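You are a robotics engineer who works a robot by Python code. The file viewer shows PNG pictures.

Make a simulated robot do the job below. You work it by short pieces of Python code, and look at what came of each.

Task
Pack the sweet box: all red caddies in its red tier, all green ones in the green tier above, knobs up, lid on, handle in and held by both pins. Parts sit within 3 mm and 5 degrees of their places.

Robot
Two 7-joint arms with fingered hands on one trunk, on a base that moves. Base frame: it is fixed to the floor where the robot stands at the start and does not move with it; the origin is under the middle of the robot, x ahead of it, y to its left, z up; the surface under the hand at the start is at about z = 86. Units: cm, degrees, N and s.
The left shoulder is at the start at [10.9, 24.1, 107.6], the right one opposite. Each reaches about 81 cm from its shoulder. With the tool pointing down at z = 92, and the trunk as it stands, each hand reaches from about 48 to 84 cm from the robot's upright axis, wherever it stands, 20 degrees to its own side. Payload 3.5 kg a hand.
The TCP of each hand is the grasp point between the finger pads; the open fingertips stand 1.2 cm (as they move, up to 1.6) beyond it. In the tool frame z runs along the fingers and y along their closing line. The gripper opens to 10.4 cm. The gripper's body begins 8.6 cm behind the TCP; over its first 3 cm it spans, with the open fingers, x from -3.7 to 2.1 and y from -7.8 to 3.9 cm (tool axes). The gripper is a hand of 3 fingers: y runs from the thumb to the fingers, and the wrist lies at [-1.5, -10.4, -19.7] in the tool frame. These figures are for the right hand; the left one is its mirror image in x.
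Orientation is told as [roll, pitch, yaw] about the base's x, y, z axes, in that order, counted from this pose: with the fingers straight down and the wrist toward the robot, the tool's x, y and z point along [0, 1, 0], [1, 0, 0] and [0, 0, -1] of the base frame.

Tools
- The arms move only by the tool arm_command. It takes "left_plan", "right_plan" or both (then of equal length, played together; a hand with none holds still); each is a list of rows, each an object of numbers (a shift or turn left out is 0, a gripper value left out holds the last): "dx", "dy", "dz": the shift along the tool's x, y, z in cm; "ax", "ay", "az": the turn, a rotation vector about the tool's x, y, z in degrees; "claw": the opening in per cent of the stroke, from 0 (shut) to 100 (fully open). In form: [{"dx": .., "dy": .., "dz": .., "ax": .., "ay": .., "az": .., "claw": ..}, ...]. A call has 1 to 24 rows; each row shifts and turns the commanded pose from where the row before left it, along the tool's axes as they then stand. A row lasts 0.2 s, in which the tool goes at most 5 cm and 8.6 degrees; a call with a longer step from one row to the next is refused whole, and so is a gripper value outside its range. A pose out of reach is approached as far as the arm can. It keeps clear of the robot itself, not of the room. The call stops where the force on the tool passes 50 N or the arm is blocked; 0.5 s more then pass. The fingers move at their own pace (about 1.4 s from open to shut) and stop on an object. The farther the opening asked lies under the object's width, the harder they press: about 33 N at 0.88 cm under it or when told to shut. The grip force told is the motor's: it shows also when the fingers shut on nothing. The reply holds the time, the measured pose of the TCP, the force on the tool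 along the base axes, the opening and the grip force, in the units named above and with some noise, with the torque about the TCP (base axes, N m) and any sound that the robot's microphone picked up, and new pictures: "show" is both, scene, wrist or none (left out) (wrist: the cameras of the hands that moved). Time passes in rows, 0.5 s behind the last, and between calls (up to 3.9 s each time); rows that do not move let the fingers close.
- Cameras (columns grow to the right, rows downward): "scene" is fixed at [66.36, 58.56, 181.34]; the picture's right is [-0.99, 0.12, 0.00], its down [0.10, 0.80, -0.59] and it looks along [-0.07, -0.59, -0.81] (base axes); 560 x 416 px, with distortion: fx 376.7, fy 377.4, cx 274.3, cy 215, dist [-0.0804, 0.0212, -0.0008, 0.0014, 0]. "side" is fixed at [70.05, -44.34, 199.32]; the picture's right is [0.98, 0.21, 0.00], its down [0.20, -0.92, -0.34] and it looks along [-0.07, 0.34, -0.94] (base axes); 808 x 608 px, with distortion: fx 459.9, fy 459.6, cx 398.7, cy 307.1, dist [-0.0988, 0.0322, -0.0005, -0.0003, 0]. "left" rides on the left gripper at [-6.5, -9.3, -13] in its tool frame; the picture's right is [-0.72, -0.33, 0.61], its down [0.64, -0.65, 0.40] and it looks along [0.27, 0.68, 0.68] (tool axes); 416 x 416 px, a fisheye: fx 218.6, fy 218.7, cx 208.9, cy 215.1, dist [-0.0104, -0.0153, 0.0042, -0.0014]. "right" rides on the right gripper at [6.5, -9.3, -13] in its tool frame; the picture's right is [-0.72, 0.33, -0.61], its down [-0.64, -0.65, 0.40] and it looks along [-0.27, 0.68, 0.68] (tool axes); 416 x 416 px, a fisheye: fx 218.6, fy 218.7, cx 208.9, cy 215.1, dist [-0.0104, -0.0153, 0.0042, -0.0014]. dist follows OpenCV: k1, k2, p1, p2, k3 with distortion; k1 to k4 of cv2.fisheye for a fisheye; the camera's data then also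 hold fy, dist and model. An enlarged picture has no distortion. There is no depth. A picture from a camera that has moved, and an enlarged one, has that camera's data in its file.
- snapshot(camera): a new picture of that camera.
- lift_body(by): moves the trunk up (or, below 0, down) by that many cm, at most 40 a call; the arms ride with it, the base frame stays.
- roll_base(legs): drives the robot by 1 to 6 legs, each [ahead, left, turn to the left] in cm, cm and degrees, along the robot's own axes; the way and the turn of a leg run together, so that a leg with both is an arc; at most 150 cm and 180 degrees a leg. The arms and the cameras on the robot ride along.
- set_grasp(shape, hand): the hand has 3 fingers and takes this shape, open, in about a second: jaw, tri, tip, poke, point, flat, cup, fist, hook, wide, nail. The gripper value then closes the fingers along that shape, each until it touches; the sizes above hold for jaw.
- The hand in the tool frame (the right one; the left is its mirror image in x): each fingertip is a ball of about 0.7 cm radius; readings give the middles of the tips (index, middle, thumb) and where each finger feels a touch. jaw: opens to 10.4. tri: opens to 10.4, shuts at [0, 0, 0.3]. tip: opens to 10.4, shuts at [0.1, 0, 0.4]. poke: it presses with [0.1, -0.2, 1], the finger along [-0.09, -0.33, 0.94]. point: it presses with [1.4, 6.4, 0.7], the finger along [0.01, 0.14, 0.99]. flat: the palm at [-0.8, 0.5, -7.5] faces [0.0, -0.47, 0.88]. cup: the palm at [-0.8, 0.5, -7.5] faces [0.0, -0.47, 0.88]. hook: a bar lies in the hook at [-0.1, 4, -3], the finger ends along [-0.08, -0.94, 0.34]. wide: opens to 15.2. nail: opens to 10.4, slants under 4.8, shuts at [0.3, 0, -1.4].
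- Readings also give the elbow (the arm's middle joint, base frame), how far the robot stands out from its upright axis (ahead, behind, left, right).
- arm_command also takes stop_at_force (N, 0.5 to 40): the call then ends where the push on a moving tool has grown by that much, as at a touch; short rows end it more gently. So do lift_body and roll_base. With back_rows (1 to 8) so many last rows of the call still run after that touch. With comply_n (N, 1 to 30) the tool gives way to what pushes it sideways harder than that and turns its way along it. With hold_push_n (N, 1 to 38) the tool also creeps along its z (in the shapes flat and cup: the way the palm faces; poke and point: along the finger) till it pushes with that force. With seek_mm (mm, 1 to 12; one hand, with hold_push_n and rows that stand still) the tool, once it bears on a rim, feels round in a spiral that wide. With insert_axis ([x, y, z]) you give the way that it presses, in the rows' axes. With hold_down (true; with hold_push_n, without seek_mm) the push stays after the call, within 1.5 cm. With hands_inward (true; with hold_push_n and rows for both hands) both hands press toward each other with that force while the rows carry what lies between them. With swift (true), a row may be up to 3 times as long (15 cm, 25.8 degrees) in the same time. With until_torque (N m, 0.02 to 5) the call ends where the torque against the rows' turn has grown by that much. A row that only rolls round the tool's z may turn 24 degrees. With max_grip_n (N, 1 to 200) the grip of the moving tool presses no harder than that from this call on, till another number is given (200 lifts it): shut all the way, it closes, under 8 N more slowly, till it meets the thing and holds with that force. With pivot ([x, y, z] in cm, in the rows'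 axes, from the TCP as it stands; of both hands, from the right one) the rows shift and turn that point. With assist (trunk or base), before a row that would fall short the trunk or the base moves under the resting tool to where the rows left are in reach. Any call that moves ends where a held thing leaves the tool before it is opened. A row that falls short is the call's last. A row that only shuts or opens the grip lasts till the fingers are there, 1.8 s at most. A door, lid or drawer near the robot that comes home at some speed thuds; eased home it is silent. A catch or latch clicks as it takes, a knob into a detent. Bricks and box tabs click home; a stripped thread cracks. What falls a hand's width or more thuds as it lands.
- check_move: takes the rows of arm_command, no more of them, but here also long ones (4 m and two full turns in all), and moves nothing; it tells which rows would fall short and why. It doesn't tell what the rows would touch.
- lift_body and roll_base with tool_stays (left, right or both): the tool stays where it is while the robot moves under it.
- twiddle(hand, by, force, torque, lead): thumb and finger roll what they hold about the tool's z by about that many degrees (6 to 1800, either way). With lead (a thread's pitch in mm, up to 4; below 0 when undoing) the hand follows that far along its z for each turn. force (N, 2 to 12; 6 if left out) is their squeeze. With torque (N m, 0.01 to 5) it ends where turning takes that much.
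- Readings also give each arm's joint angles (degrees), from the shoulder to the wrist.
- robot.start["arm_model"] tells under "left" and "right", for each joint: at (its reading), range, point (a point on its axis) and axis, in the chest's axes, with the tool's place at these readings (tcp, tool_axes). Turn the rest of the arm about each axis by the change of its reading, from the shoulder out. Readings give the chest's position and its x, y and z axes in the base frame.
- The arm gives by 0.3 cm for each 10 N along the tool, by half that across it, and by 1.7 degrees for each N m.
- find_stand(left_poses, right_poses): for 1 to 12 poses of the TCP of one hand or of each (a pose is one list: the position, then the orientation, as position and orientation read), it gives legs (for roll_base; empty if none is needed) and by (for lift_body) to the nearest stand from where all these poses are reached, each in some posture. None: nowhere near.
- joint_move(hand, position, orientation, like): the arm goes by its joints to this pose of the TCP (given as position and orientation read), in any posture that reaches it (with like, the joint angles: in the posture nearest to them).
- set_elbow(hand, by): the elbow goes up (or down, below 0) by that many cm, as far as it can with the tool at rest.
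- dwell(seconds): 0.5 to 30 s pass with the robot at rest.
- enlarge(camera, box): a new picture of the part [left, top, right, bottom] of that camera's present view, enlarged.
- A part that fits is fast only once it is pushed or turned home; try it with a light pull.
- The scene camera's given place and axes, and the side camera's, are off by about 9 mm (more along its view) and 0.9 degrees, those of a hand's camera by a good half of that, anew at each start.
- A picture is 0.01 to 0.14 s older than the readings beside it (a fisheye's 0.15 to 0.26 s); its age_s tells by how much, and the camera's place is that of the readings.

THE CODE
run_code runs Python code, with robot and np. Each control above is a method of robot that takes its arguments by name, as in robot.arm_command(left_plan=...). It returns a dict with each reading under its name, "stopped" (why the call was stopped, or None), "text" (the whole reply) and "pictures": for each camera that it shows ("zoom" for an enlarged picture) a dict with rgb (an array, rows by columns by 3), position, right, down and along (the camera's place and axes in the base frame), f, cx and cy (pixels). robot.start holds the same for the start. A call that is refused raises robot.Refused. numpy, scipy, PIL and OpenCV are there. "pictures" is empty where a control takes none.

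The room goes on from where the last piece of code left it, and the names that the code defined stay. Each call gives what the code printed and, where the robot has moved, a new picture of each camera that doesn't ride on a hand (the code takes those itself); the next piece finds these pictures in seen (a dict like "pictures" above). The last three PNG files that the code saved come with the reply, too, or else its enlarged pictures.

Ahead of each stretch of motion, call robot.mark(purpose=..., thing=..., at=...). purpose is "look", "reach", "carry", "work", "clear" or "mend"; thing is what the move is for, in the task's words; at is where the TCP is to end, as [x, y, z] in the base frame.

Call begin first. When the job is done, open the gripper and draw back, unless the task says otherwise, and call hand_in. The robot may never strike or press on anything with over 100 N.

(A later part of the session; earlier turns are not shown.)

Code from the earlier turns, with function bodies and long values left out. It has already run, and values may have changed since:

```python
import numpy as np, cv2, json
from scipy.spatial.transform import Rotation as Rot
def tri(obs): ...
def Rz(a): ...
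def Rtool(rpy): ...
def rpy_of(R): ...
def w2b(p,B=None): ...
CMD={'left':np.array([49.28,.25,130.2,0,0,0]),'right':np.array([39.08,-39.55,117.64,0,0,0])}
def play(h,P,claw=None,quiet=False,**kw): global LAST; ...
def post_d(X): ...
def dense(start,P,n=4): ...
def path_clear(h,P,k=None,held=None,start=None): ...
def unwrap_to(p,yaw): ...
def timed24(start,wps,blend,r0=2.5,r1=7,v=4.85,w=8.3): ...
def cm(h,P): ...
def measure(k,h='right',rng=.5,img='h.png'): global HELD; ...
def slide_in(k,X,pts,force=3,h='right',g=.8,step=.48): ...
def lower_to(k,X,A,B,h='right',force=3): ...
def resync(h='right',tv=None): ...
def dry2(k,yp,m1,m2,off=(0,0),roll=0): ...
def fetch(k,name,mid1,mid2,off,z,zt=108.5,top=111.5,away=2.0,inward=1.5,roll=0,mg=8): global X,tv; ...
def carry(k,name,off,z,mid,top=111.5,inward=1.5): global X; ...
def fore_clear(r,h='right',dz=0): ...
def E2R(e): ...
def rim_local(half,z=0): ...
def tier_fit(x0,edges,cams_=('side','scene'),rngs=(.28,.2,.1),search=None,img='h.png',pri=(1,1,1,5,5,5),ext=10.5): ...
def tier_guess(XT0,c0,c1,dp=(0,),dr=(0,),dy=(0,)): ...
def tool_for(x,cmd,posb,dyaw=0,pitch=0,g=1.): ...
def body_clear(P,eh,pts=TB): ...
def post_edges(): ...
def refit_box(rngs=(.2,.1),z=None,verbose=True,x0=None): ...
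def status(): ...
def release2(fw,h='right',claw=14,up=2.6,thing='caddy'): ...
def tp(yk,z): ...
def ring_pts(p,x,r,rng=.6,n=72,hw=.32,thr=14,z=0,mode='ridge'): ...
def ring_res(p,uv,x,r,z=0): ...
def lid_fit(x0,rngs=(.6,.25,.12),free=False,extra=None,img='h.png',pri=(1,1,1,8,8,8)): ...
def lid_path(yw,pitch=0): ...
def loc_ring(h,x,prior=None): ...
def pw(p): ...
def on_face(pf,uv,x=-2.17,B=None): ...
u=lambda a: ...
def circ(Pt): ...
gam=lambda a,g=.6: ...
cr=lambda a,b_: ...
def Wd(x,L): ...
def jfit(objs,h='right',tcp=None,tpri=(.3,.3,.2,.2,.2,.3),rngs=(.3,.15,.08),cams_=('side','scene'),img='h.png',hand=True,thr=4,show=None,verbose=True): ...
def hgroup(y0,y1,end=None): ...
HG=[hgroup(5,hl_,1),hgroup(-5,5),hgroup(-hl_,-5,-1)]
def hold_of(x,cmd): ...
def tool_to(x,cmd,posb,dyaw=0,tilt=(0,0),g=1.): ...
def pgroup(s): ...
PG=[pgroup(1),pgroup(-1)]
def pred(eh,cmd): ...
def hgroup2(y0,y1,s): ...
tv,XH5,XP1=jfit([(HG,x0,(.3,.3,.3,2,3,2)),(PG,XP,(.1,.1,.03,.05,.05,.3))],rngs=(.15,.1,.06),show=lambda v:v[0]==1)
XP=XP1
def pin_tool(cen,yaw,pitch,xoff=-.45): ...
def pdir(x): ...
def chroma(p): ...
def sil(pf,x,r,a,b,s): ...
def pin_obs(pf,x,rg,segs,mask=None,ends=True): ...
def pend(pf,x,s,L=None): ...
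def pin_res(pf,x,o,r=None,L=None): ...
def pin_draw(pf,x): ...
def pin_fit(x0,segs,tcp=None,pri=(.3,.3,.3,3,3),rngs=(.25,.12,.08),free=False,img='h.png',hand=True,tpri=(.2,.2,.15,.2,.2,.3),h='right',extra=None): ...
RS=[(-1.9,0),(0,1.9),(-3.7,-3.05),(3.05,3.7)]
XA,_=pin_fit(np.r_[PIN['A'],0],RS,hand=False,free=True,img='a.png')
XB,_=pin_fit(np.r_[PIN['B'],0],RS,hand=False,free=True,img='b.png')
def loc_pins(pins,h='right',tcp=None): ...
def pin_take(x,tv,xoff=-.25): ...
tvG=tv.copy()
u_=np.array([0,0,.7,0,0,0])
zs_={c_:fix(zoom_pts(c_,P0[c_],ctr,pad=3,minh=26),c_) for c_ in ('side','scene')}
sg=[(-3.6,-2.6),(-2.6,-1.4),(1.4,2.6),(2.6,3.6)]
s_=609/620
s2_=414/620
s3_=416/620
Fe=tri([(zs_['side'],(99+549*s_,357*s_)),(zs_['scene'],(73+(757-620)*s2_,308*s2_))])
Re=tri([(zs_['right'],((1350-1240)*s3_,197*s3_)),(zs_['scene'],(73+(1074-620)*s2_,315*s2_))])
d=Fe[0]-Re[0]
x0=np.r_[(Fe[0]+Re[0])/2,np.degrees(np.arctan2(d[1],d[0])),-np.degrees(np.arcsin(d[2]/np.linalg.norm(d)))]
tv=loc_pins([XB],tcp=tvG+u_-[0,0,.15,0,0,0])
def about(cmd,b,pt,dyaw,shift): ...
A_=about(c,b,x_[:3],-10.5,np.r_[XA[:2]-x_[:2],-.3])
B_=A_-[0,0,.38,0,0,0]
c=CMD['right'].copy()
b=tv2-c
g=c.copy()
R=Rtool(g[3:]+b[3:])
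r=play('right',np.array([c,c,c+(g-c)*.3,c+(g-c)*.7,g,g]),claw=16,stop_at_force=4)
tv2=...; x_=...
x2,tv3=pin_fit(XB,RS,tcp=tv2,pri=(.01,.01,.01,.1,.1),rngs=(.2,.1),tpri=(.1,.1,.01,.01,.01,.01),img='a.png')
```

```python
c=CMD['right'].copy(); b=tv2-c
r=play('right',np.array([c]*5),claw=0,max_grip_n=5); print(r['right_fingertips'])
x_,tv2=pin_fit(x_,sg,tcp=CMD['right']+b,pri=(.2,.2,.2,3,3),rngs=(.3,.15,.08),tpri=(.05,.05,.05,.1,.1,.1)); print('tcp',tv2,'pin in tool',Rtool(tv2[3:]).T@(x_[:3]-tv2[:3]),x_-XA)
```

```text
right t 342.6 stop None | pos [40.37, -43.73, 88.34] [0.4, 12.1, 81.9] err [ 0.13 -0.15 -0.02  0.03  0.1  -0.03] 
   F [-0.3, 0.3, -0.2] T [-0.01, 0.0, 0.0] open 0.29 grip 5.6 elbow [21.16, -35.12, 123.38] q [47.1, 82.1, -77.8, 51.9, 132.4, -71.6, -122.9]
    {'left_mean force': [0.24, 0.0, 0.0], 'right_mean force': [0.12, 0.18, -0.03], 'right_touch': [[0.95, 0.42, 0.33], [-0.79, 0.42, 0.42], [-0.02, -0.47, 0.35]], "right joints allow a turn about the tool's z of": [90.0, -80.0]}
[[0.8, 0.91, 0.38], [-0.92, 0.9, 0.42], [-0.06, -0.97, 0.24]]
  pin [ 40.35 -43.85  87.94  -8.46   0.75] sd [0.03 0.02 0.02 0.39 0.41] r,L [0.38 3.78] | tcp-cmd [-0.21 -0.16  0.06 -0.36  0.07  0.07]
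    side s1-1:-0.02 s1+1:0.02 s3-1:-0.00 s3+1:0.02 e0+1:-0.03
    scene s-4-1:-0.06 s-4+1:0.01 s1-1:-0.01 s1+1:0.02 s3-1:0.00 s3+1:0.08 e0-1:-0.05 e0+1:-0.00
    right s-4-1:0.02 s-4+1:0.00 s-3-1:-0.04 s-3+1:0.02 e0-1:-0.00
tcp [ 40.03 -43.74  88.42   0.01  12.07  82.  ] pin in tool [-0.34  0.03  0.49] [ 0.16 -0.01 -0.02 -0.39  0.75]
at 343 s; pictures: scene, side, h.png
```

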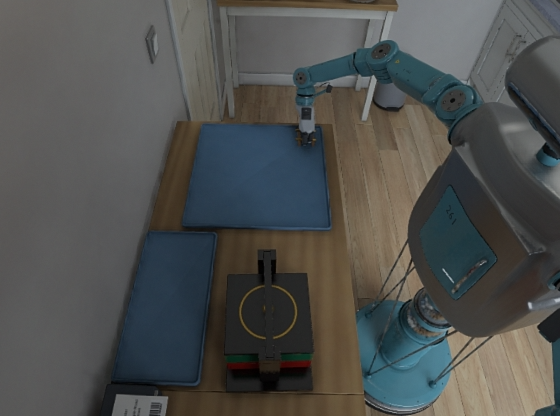

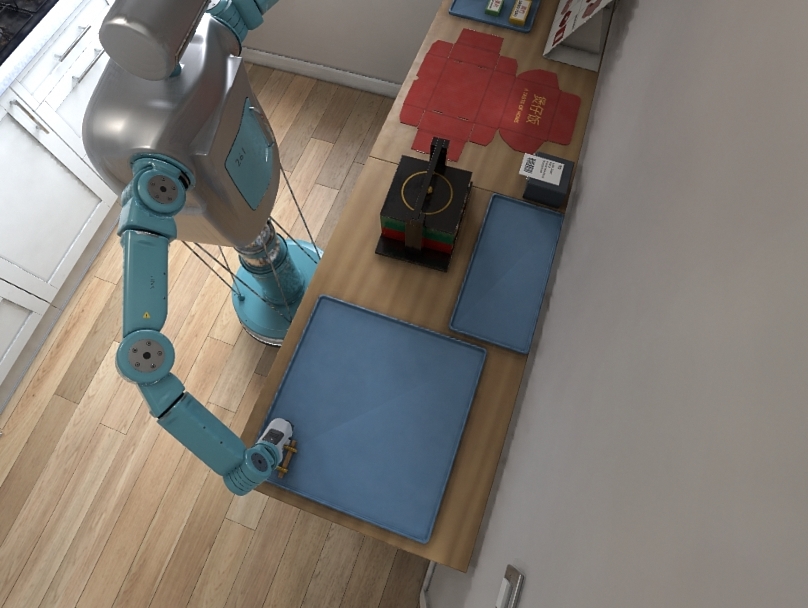

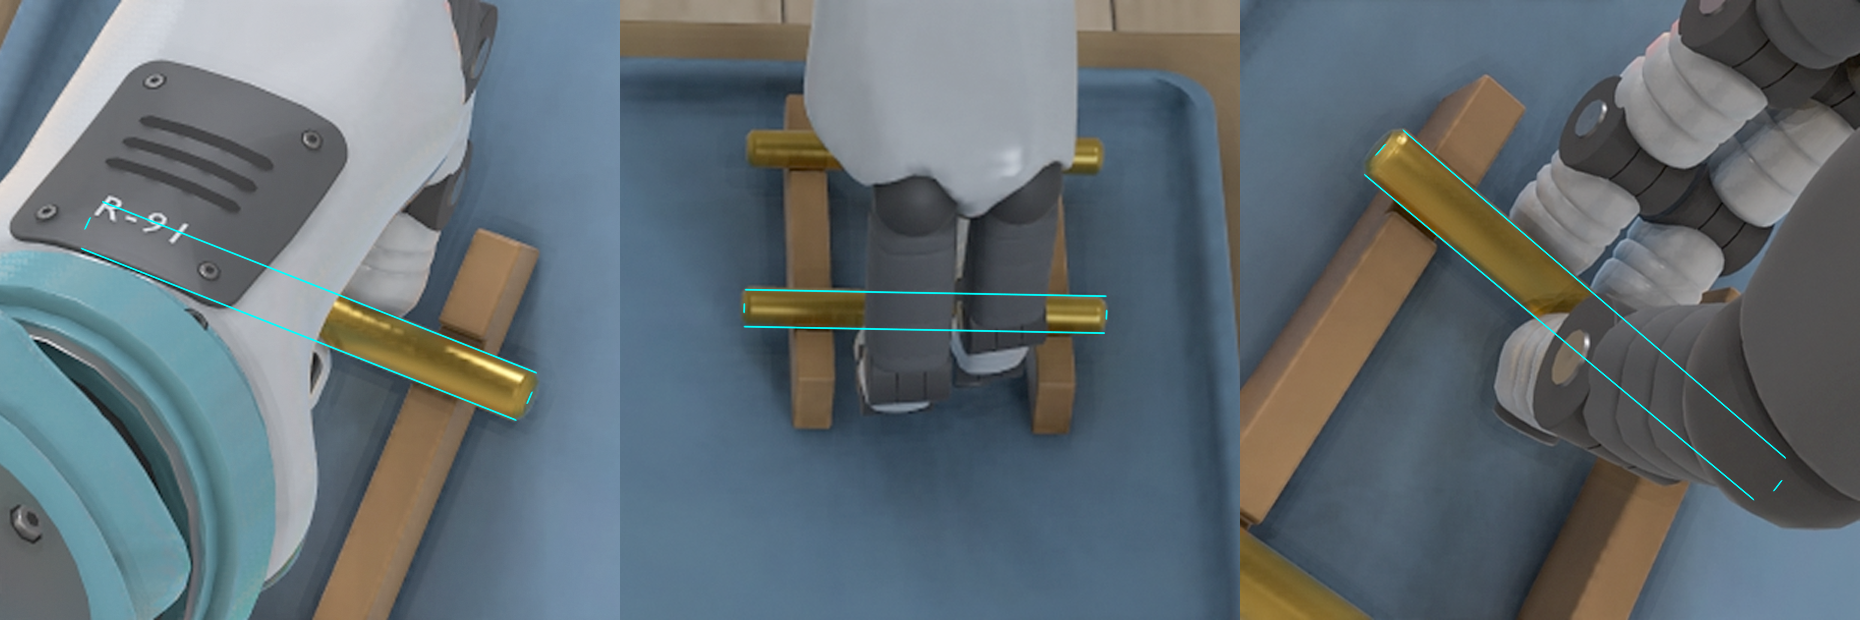

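```python
c=CMD['right'].copy(); xin=Rtool(tv2[3:]).T@(x_[:3]-tv2[:3])
robot.mark(purpose='carry',thing='first pin',at=[float(v) for v in pw([-4.3,11.17,104.25])[0]])
u_=np.array([0,0,1.2,0,0,0]); r=play('right',np.array([c+u_*.3,c+u_*.7,c+u_])); print(r['right_fingertips'])
x_,tv2=pin_fit(x_+[0,0,1.2,0,0],sg,tcp=CMD['right']+b,pri=(.2,.2,.3,4,4),rngs=(.35,.15,.08),tpri=(.05,.05,.1,.1,.1,.1)); print('tcp',tv2,'pin in tool',Rtool(tv2[3:]).T@(x_[:3]-tv2[:3]),Rtool(tv2[3:]).T@pdir(x_))
```

```text
right t 343.5 stop None | pos [40.28, -43.65, 89.51] [0.4, 12.2, 81.9] err [ 0.04 -0.07 -0.05  0.03  0.2  -0.03] 
   F [-0.1, 0.4, -0.1] T [0.01, -0.05, 0.0] open 0.25 grip 4.7 elbow [20.96, -35.27, 124.03] q [47.8, 83.9, -77.1, 54.3, 131.5, -72.1, -121.4]
    {'right_touch': [[0.93, 0.29, 0.31], [-0.79, 0.41, 0.44], [0.0, -0.38, 0.4]], "right joints allow a turn about the tool's z of": [90.0, -80.0]}
[[0.8, 0.91, 0.38], [-0.89, 0.92, 0.5], [-0.06, -0.97, 0.24]]
  pin [ 40.32 -43.82  89.05  -9.07   1.03] sd [0.03 0.02 0.02 0.43 0.42] r,L [0.35 3.78] | tcp-cmd [-0.25 -0.16  0.01 -0.35  0.07  0.07]
    side s1-1:-0.00 s1+1:0.00 s3-1:0.02 s3+1:-0.01 e0+1:-0.03
    scene s-4-1:-0.01 s-4+1:0.01 s1-1:-0.01 s1+1:0.01 s3-1:-0.00 s3+1:0.01 e0-1:-0.02 e0+1:-0.02
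    right s-4-1:0.03 s-4+1:-0.01 s-3-1:-0.00 s-3+1:-0.00 e0-1:-0.02
tcp [ 39.99 -43.73  89.58   0.02  12.07  82.  ] pin in tool [-0.34  0.07  0.52] [-1.   -0.01  0.02]
at 344 s; pictures: scene, side, h.png
```

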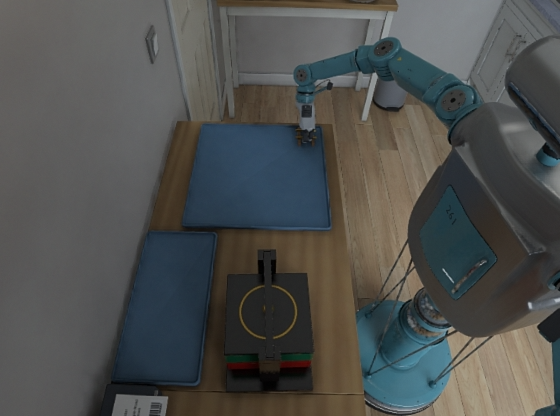

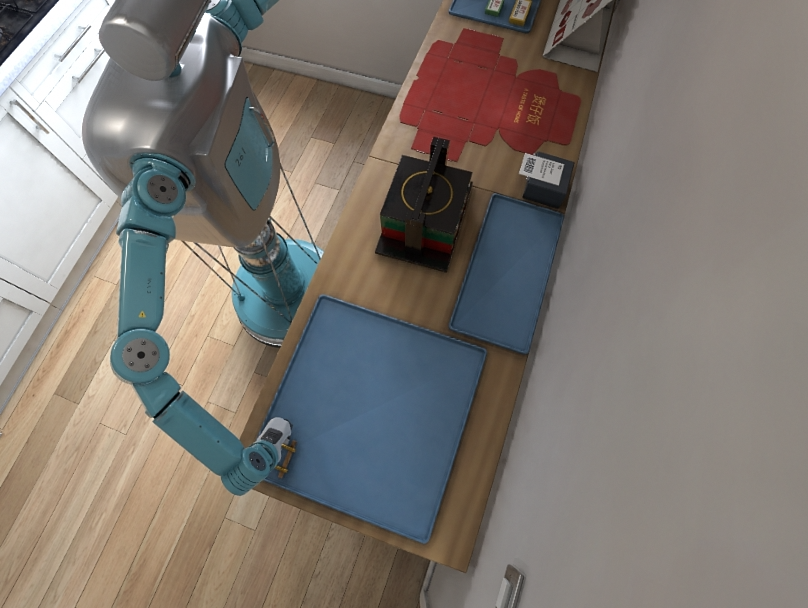

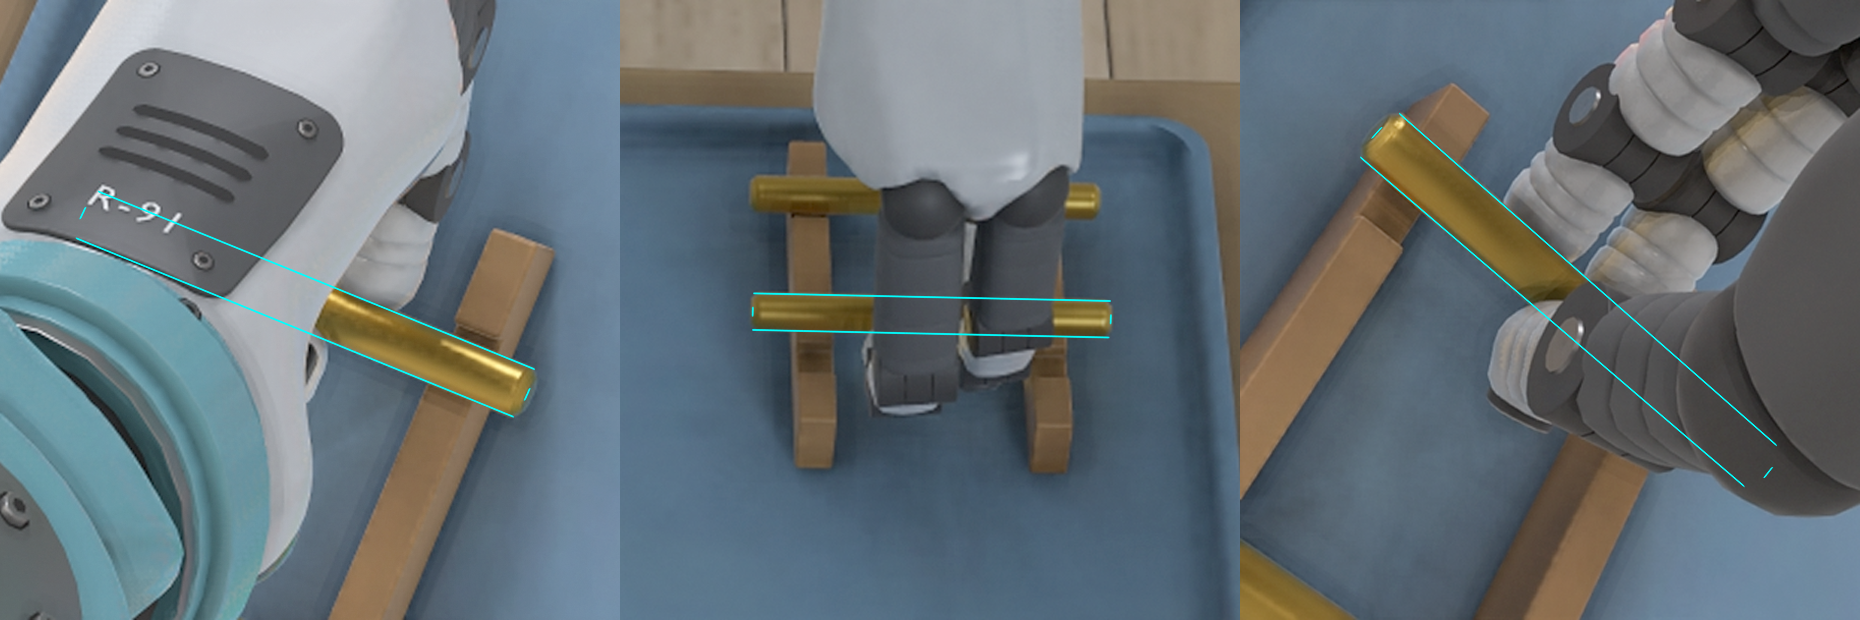

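```python
_,XH6,XP=jfit([(HG,XH5,(.3,.3,.3,2,1,2)),(PG,XP,(.3,.3,.05,.05,.05,.5))],rngs=(.15,.1,.06),hand=False,verbose=False,img='b.png',show=lambda v:v[0]==1); PB=np.r_[XP[:2],XP[5]]; print(XP,w2b(XH6[:3],PB),XH6[3:])
HZ_=103.88; HY_=11.17
def pin_to(x,cmd,posb,dyaw=0,pit=0,g=1.,lean=None):
    """tool pose that puts the held pin's centre at posb (posts' frame), its axis along the box's x"""
    R=Rtool(cmd[3:]); d0=pdir(x); d1=pdir(np.r_[0,0,0,PB[2]+dyaw,pit]); ax=np.cross(d0,d1); D=Rot.from_rotvec(ax/max(np.linalg.norm(ax),1e-9)*np.arcsin(np.linalg.norm(ax))*g)
    if lean is not None: D=Rot.from_rotvec(-d1*np.radians(lean-cmd[4]))*D
    D=D.as_matrix(); return unwrap_to(np.r_[pw(posb)[0]-D@(x[:3]-cmd[:3]),rpy_of(D@R)],cmd[5])
def pin_pred(x,c0,c1):
    D=Rtool(c1[3:])@Rtool(c0[3:]).T; d=D@pdir(x); return np.r_[c1[:3]+D@(x[:3]-c0[:3]),np.degrees(np.arctan2(d[1],d[0])),-np.degrees(np.arcsin(d[2]))]
c=CMD['right'].copy(); xc=x_.copy(); xc[:3]+=[.55,.12,.03]   # camera frame vs arm differs between rack and box
H=pin_to(xc,c,[-7.2,HY_,HZ_],lean=-4); print(H)
wps=[c+[.5,.5,6,0,0,0],[47,-22,103,0,6,83],[50.5,10,108,0,0,84],[H[0]-2.2,H[1]-3,106.5,*H[3:]],H]
P=timed24(c,wps,[3,12,12,3],r0=3,r1=5); ck=cm('right',P); print(len(P),ck,path_clear('right',P))
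ep=min(post_d(np.array([pin_pred(xc,c,p)[:3]+3.8*pdir(pin_pred(xc,c,p))])).min() for p in dense(c,P)); print(ep)
if 'every row' in ck and len(P)<=24 and ep>.9:
    r=play('right',P); print(r['right_fingertips']); x0=pin_pred(xc,c,CMD['right'])
    x_,tv2=pin_fit(x0,sg,pri=(.4,.4,.3,4,4),rngs=(.5,.25,.15,.08),tpri=(.2,.2,.15,.2,.2,.2)); print('pin',w2b(x_[:3],PB),x_[3]-PB[2],x_[4],'in tool',Rtool(tv2[3:]).T@(x_[:3]-tv2[:3]))
```

```text
[ 62.25  24.39 105.01  -0.06   0.1   -5.34] [[ -0.07   0.04 104.99]] [ 0.26  5.   -5.24]
[ 55.47  36.13 104.34  -0.9   -4.02  85.42]
22 every row is in reach (np.float64(4.42), None)
1.1359727160833426
right t 348.3 stop None | pos [55.65, 36.04, 104.35] [-0.8, -4.0, 85.4] err [ 0.18 -0.09  0.01  0.1   0.02 -0.02] 
   F [0.1, 0.1, -0.5] T [-0.02, -0.01, -0.01] open 0.16 grip 5.1 elbow [42.43, -0.14, 120.39] q [78.5, -1.2, -73.3, 64.5, 81.5, -58.9, -21.7]
    {'right_touch': [[0.91, 0.39, 0.38], [-0.84, 0.39, 0.37], [0.03, -0.39, 0.46]], "right joints allow a turn about the tool's z of": [110.0, -30.0]}
[[0.92, 0.95, 0.34], [-0.9, 0.9, 0.47], [-0.06, -0.97, 0.24]]
  pin [ 56.    36.03 103.72  -5.34   0.47] sd [0.03 0.03 0.06 0.71 1.09] r,L [0.38 3.78] | tcp-cmd [ 0.13 -0.25  0.05  0.1   0.02 -0.01]
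    side s1-1:-0.02 s1+1:0.02 s3-1:-0.01 s3+1:0.02 e0+1:-0.02
    scene s1-1:-0.01 s1+1:0.01 s3-1:-0.01 s3+1:0.01 e0-1:-0.02 e0+1:-0.00
    right s-4-1:-0.01 s-4+1:0.01 s-3-1:-0.01 s-3+1:0.01 e0-1:-0.00
pin [[ -7.32  11.01 103.72]] 0.0035834979396529576 0.4702269145039036 in tool [-0.37  0.14  0.68]
at 348 s; pictures: scene, side, b.png, h.png
```

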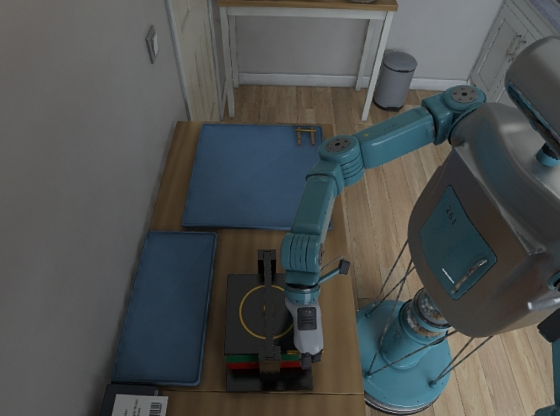

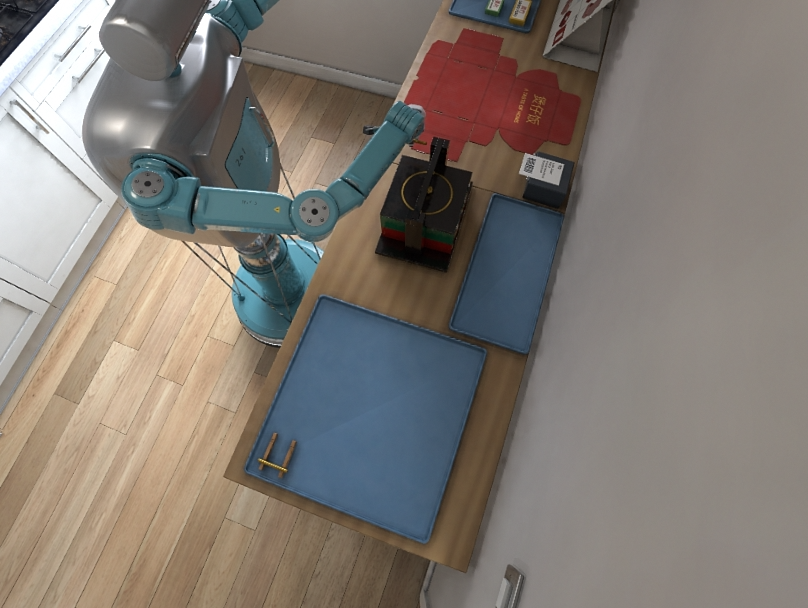

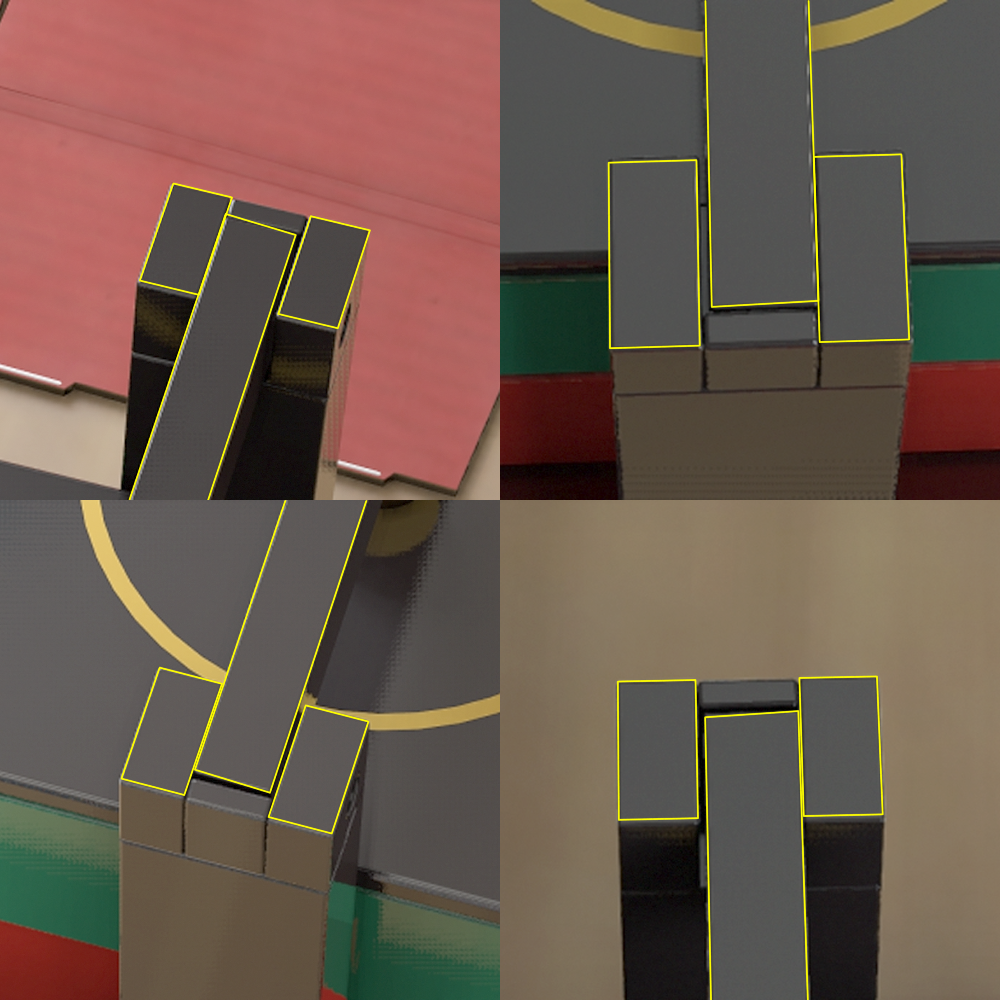

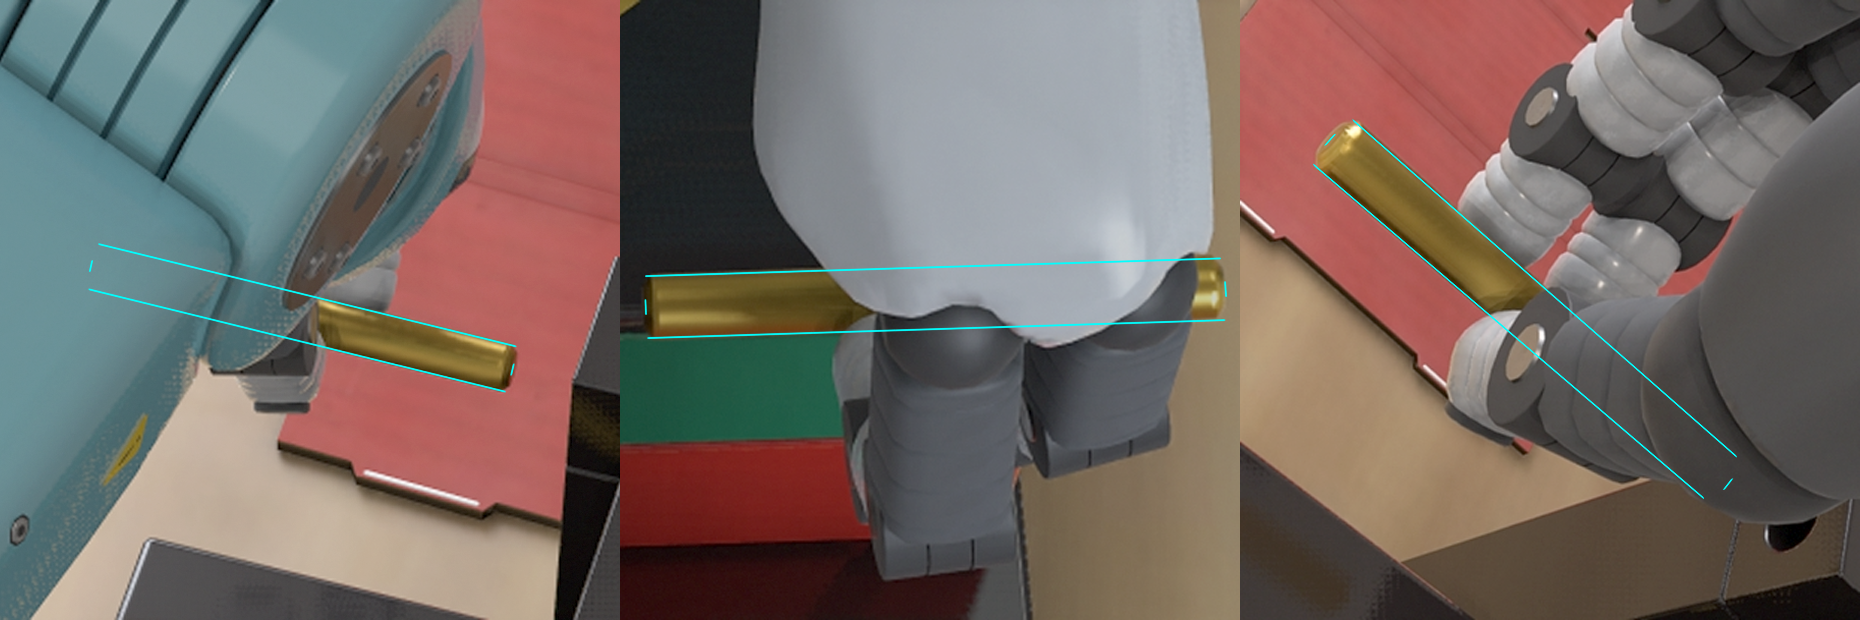

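```python
HZ_=103.89
c=CMD['right'].copy(); A_=pin_to(x_,c,[-6.3,HY_,HZ_],g=.6); bb=tv2-c
r=play('right',np.array([c+(A_-c)*.55,A_]),stop_at_force=3); x0=pin_pred(x_,c,CMD['right'])
def hole_poly(s,x=-2.17): t=np.linspace(0,2*np.pi,16,endpoint=False); return pw(np.c_[x+0*t,s*HY_+.52*np.cos(t),HZ_+.52*np.sin(t)])
x_,tv2=pin_fit(x0,sg,tcp=CMD['right']+bb,pri=(.3,.3,.3,3,3),rngs=(.25,.15,.08),tpri=(.15,.15,.15,.1,.1,.1),extra=[hole_poly(1)])
def tipb(x): return w2b(x[:3]+3.8*pdir(x),PB)[0]
print('tip',tipb(x_),x_[3]-PB[2],x_[4],'in tool',Rtool(tv2[3:]).T@(x_[:3]-tv2[:3]))
```

```text
right t 349.1 stop None | pos [56.69, 35.98, 104.43] [-1.3, -3.9, 85.4] err [ 0.2  -0.22 -0.07 -0.12  0.11 -0.04] 
   F [0.2, 0.1, -0.2] T [0.03, 0.0, 0.01] open 0.16 grip 5.3 elbow [42.81, 0.29, 121.29] q [80.1, -1.9, -74.7, 61.4, 84.1, -57.9, -24.0]
    {'right_touch': [[0.95, 0.34, 0.4], [-0.83, 0.45, 0.41], [-0.02, -0.39, 0.52]], "right joints allow a turn about the tool's z of": [110.0, -30.0]}
  pin [ 56.95  36.06 103.94  -5.32   0.06] sd [0.03 0.03 0.05 0.66 0.98] r,L [0.38 3.78] | tcp-cmd [ 0.06 -0.29  0.1   0.1   0.02 -0.01]
    side s1-1:-0.02 s1+1:0.02 s3-1:-0.02 s3+1:0.02 e0+1:-0.03
    scene s1-1:-0.01 s1+1:0.01 s3-1:-0.01 s3+1:0.01 e0-1:-0.03 e0+1:-0.00
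    right s-4-1:-0.01 s-4+1:0.01 s-3-1:-0.01 s-3+1:0.02 e0-1:-0.00
tip [ -2.57  11.13 103.94] 0.020679567169046287 0.06090696408866568 in tool [-0.37  0.14  0.68]
at 349 s; pictures: scene, side, h.png
```

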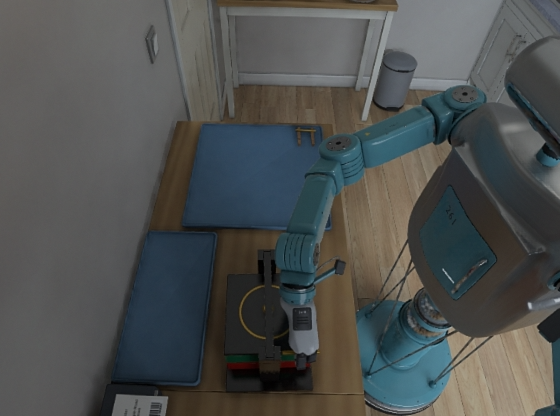

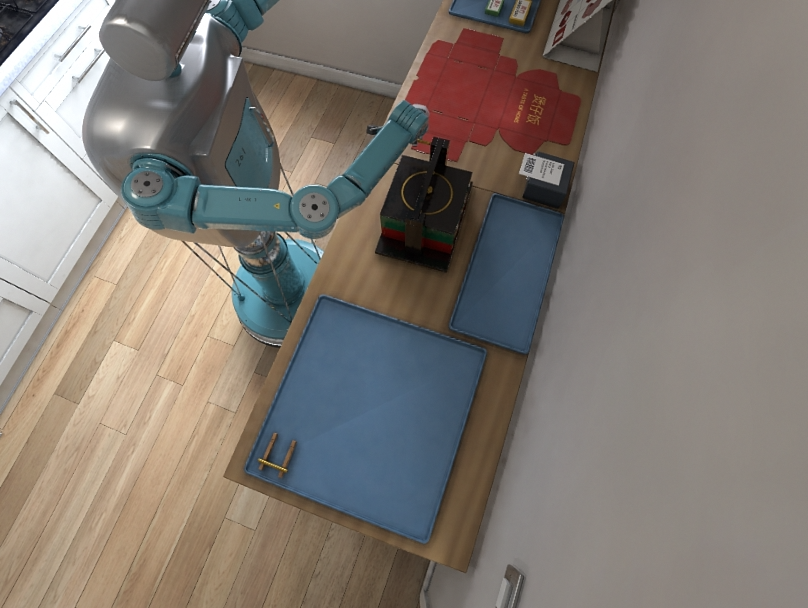

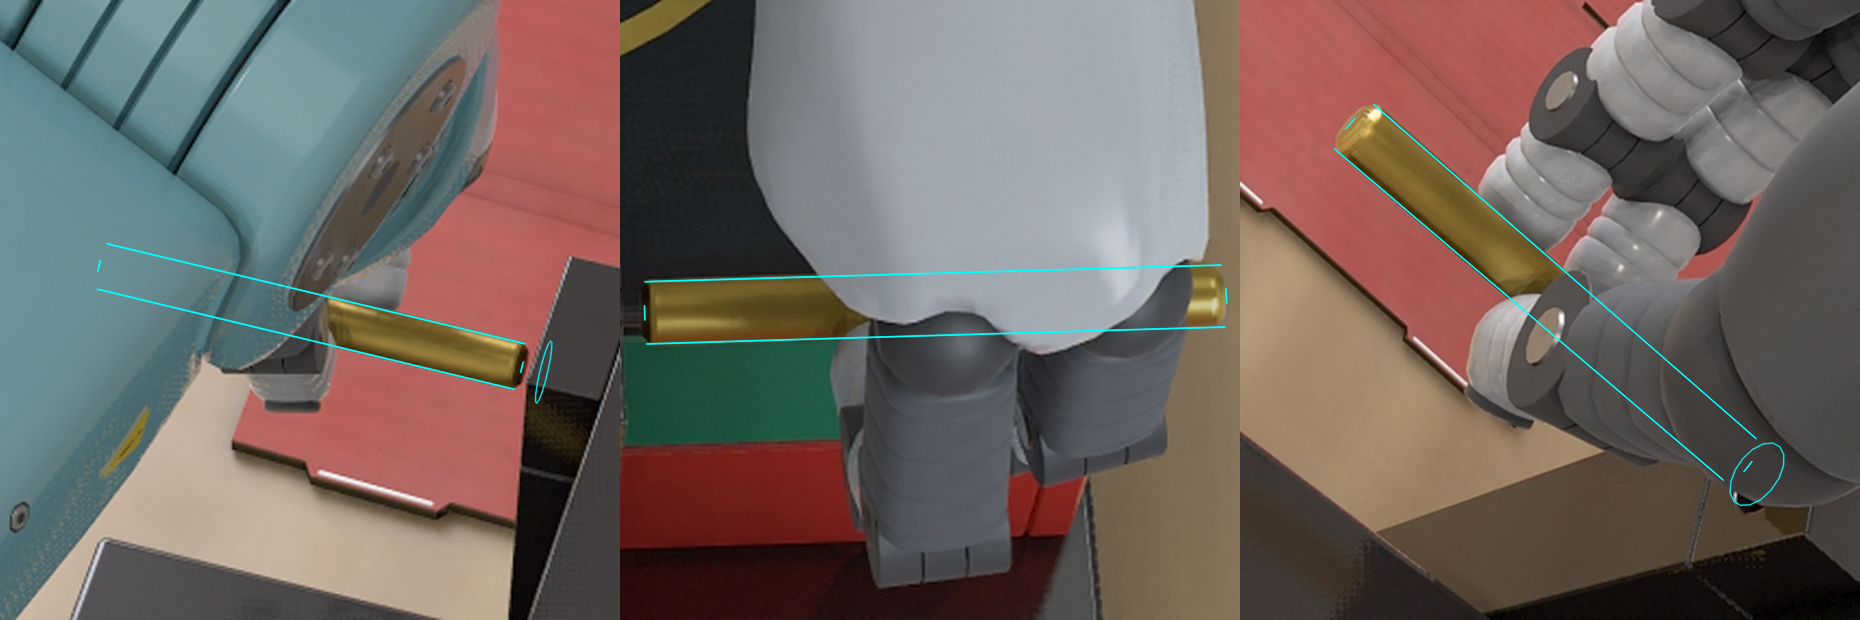

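```python
c=CMD['right'].copy(); A_=pin_to(x_,c,[-6.1,HY_,HZ_],g=0); B_=pin_to(x_,c,[-3.85,HY_,HZ_],g=0)
robot.mark(purpose='work',thing='first pin',at=[float(v) for v in B_[:3]])
r=play('right',np.linspace(A_,B_,7),stop_at_force=3.5); x0=pin_pred(x_,c,CMD['right']); print(r['right_fingertips'])
x_,tv2=pin_fit(x0,[(-3.6,-2.6),(-2.6,-1.4)],tcp=CMD['right']+bb,pri=(.5,.2,.2,3,3),rngs=(.25,.15,.08),tpri=(.1,.1,.1,.1,.1,.1),extra=[hole_poly(1)])
print('tip',tipb(x_),x_[3]-PB[2],x_[4],'in tool',Rtool(tv2[3:]).T@(x_[:3]-tv2[:3]))
```

```text
right t 350.3 stop stopped in row 4 (right hand): the force on the tool changed by as much as was asked; the commanded pose now lies on the row's line, as far along as the tool got | pos [56.98, 36.14, 104.37] [-1.5, -4.0, 85.4] err [-2.02  0.13 -0.08 -0.32  0.01 -0.04] 
   F [0.1, -0.4, -0.5] T [0.03, -0.01, 0.0] open 0.15 grip 4.8 elbow [42.84, 0.27, 122.18] q [82.4, -2.0, -78.5, 59.8, 88.4, -55.4, -24.8]
    {'right_touch': [[0.91, 0.39, 0.38], [-0.78, 0.39, 0.41], [0.04, -0.35, 0.44]], "right joints allow a turn about the tool's z of": [100.0, -20.0], 'stopped in row 4 (right hand)': "the force on the tool changed by as much as was asked; the commanded pose now lies on the row's line, as far along as the tool got"}
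[[0.92, 0.95, 0.34], [-0.9, 0.9, 0.47], [-0.06, -0.97, 0.24]]
  pin [ 57.24  36.07 103.73  -5.87  -1.13] sd [0.05 0.15 0.18 2.1  2.46] r,L [0.38 3.78] | tcp-cmd [ 0.03 -0.26  0.07  0.1   0.02 -0.01]
    side 
    scene e0-1:-0.01 e0+1:-0.09
    right s-4-1:-0.01 s-4+1:0.01 s-3-1:-0.01 s-3+1:0.01 e0-1:-0.01
tip [ -2.28  11.12 103.81] -0.5299139678789899 -1.1293936965429643 in tool [-0.19  0.16  0.72]
at 350 s; pictures: scene, side, h.png
```

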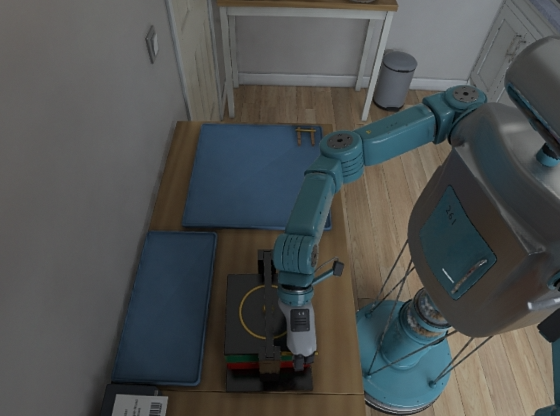

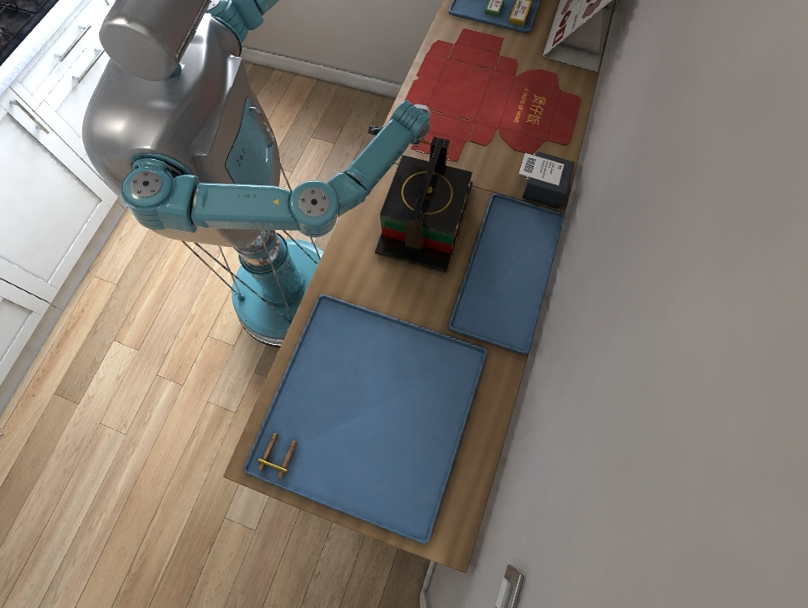

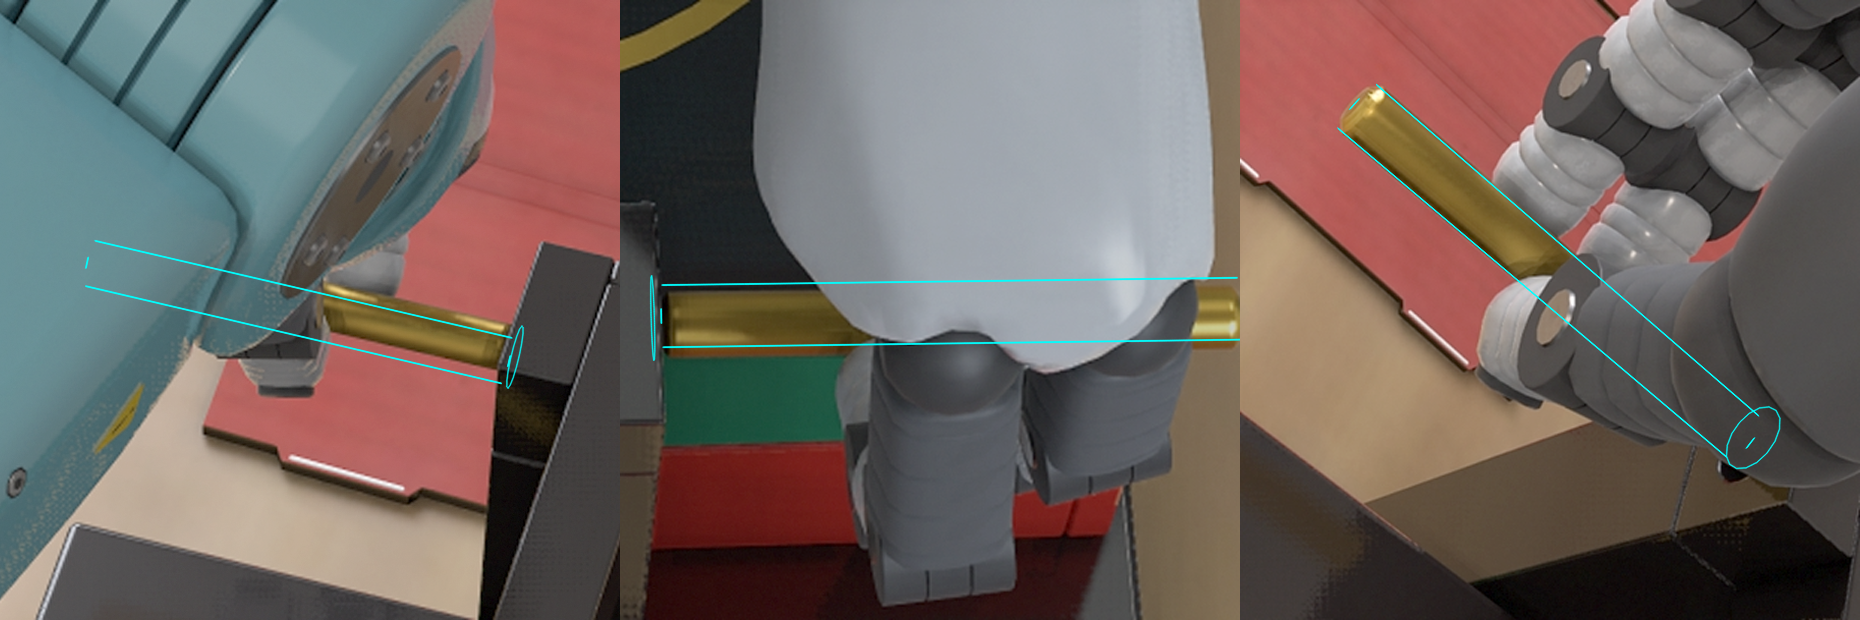

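```python
x0=x_.copy(); x0[1]+=.15; x0[2]=103.9
x_,tv2=pin_fit(x0,[(-3.6,-2.6),(-2.6,-1.4),(1.2,2.3),(2.3,3.4)],tcp=CMD['right']+bb,pri=(.5,.3,.3,3,3),rngs=(.25,.15,.08),tpri=(.1,.15,.15,.1,.1,.1),extra=[hole_poly(1)],img='a.png')
print('tip',tipb(x_),x_[3]-PB[2],x_[4],'in tool',Rtool(tv2[3:]).T@(x_[:3]-tv2[:3]))
PGf=[pgroup(1)+[np.array([[-2.17,10.1,-2.2],[-2.17,12.76,-2.2]]),np.array([[-2.17,10.1,0],[-2.17,10.1,-6]]),np.array([[-2.17,10.1,-6],[-2.17,10.1,-9]])],pgroup(-1)]
tvv,XP2=jfit([(PGf,XP,(.2,.2,.03,.05,.05,.3))],tcp=tv2,rngs=(.2,.12,.06)); print(XP2-XP)
```

```text
pin [ 57.27  36.2  103.86  -5.66  -1.11] sd [0.04 0.04 0.05 0.83 1.14] r,L [0.38 3.78] | tcp-cmd [ 0.04 -0.19  0.26  0.1   0.02 -0.01]
    side s1-1:-0.02 s1+1:0.02 s2-1:-0.02 s2+1:0.02
    scene s1-1:-0.01 s1+1:0.01 s2-1:-0.01 s2+1:0.01 e0-1:-0.00 e0+1:-0.11
    right s-4-1:-0.01 s-4+1:0.00 s-3-1:-0.01 s-3+1:0.01 e0-1:-0.01
tip [ -2.26  11.28 103.93] -0.3158910826768402 -1.112326730185638 in tool [-0.21  0.22  0.8 ]
  tcp [ 56.97  36.02 104.63  -1.42  -3.97  85.39] minus cmd [-0.01 -0.12  0.26  0.08  0.03 -0.01] sd [0.26 0.19 0.2  0.2  0.2  0.3 ]
  obj 0 [ 62.26  24.39 105.01  -0.05   0.09  -5.14] sd [0.01 0.01 0.01 0.04 0.05 0.04]
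    (0, 0, 'side') 1:0.02 2:-0.00 3:-0.03 5:0.04 6:0.00 7:0.01 9:0.01 10:-0.01
    (0, 0, 'scene') 0:-0.02 1:-0.00 2:0.00 3:0.02 4:-0.01 5:-0.01 6:-0.01 7:-0.05 8:-0.05
    (0, 0, 'right') 9:-0.00 10:0.01
    (0, 1, 'side') 0:-0.02 1:-0.00 2:0.00 3:0.01 4:-0.01 5:-0.01 6:-0.00 7:-0.05
    (0, 1, 'scene') 2:0.00 3:0.03 4:-0.06 5:0.01 6:-0.01 7:-0.03
[ 0.   -0.   -0.    0.01 -0.    0.2 ]
at 350 s; pictures: a.png, h.png
```

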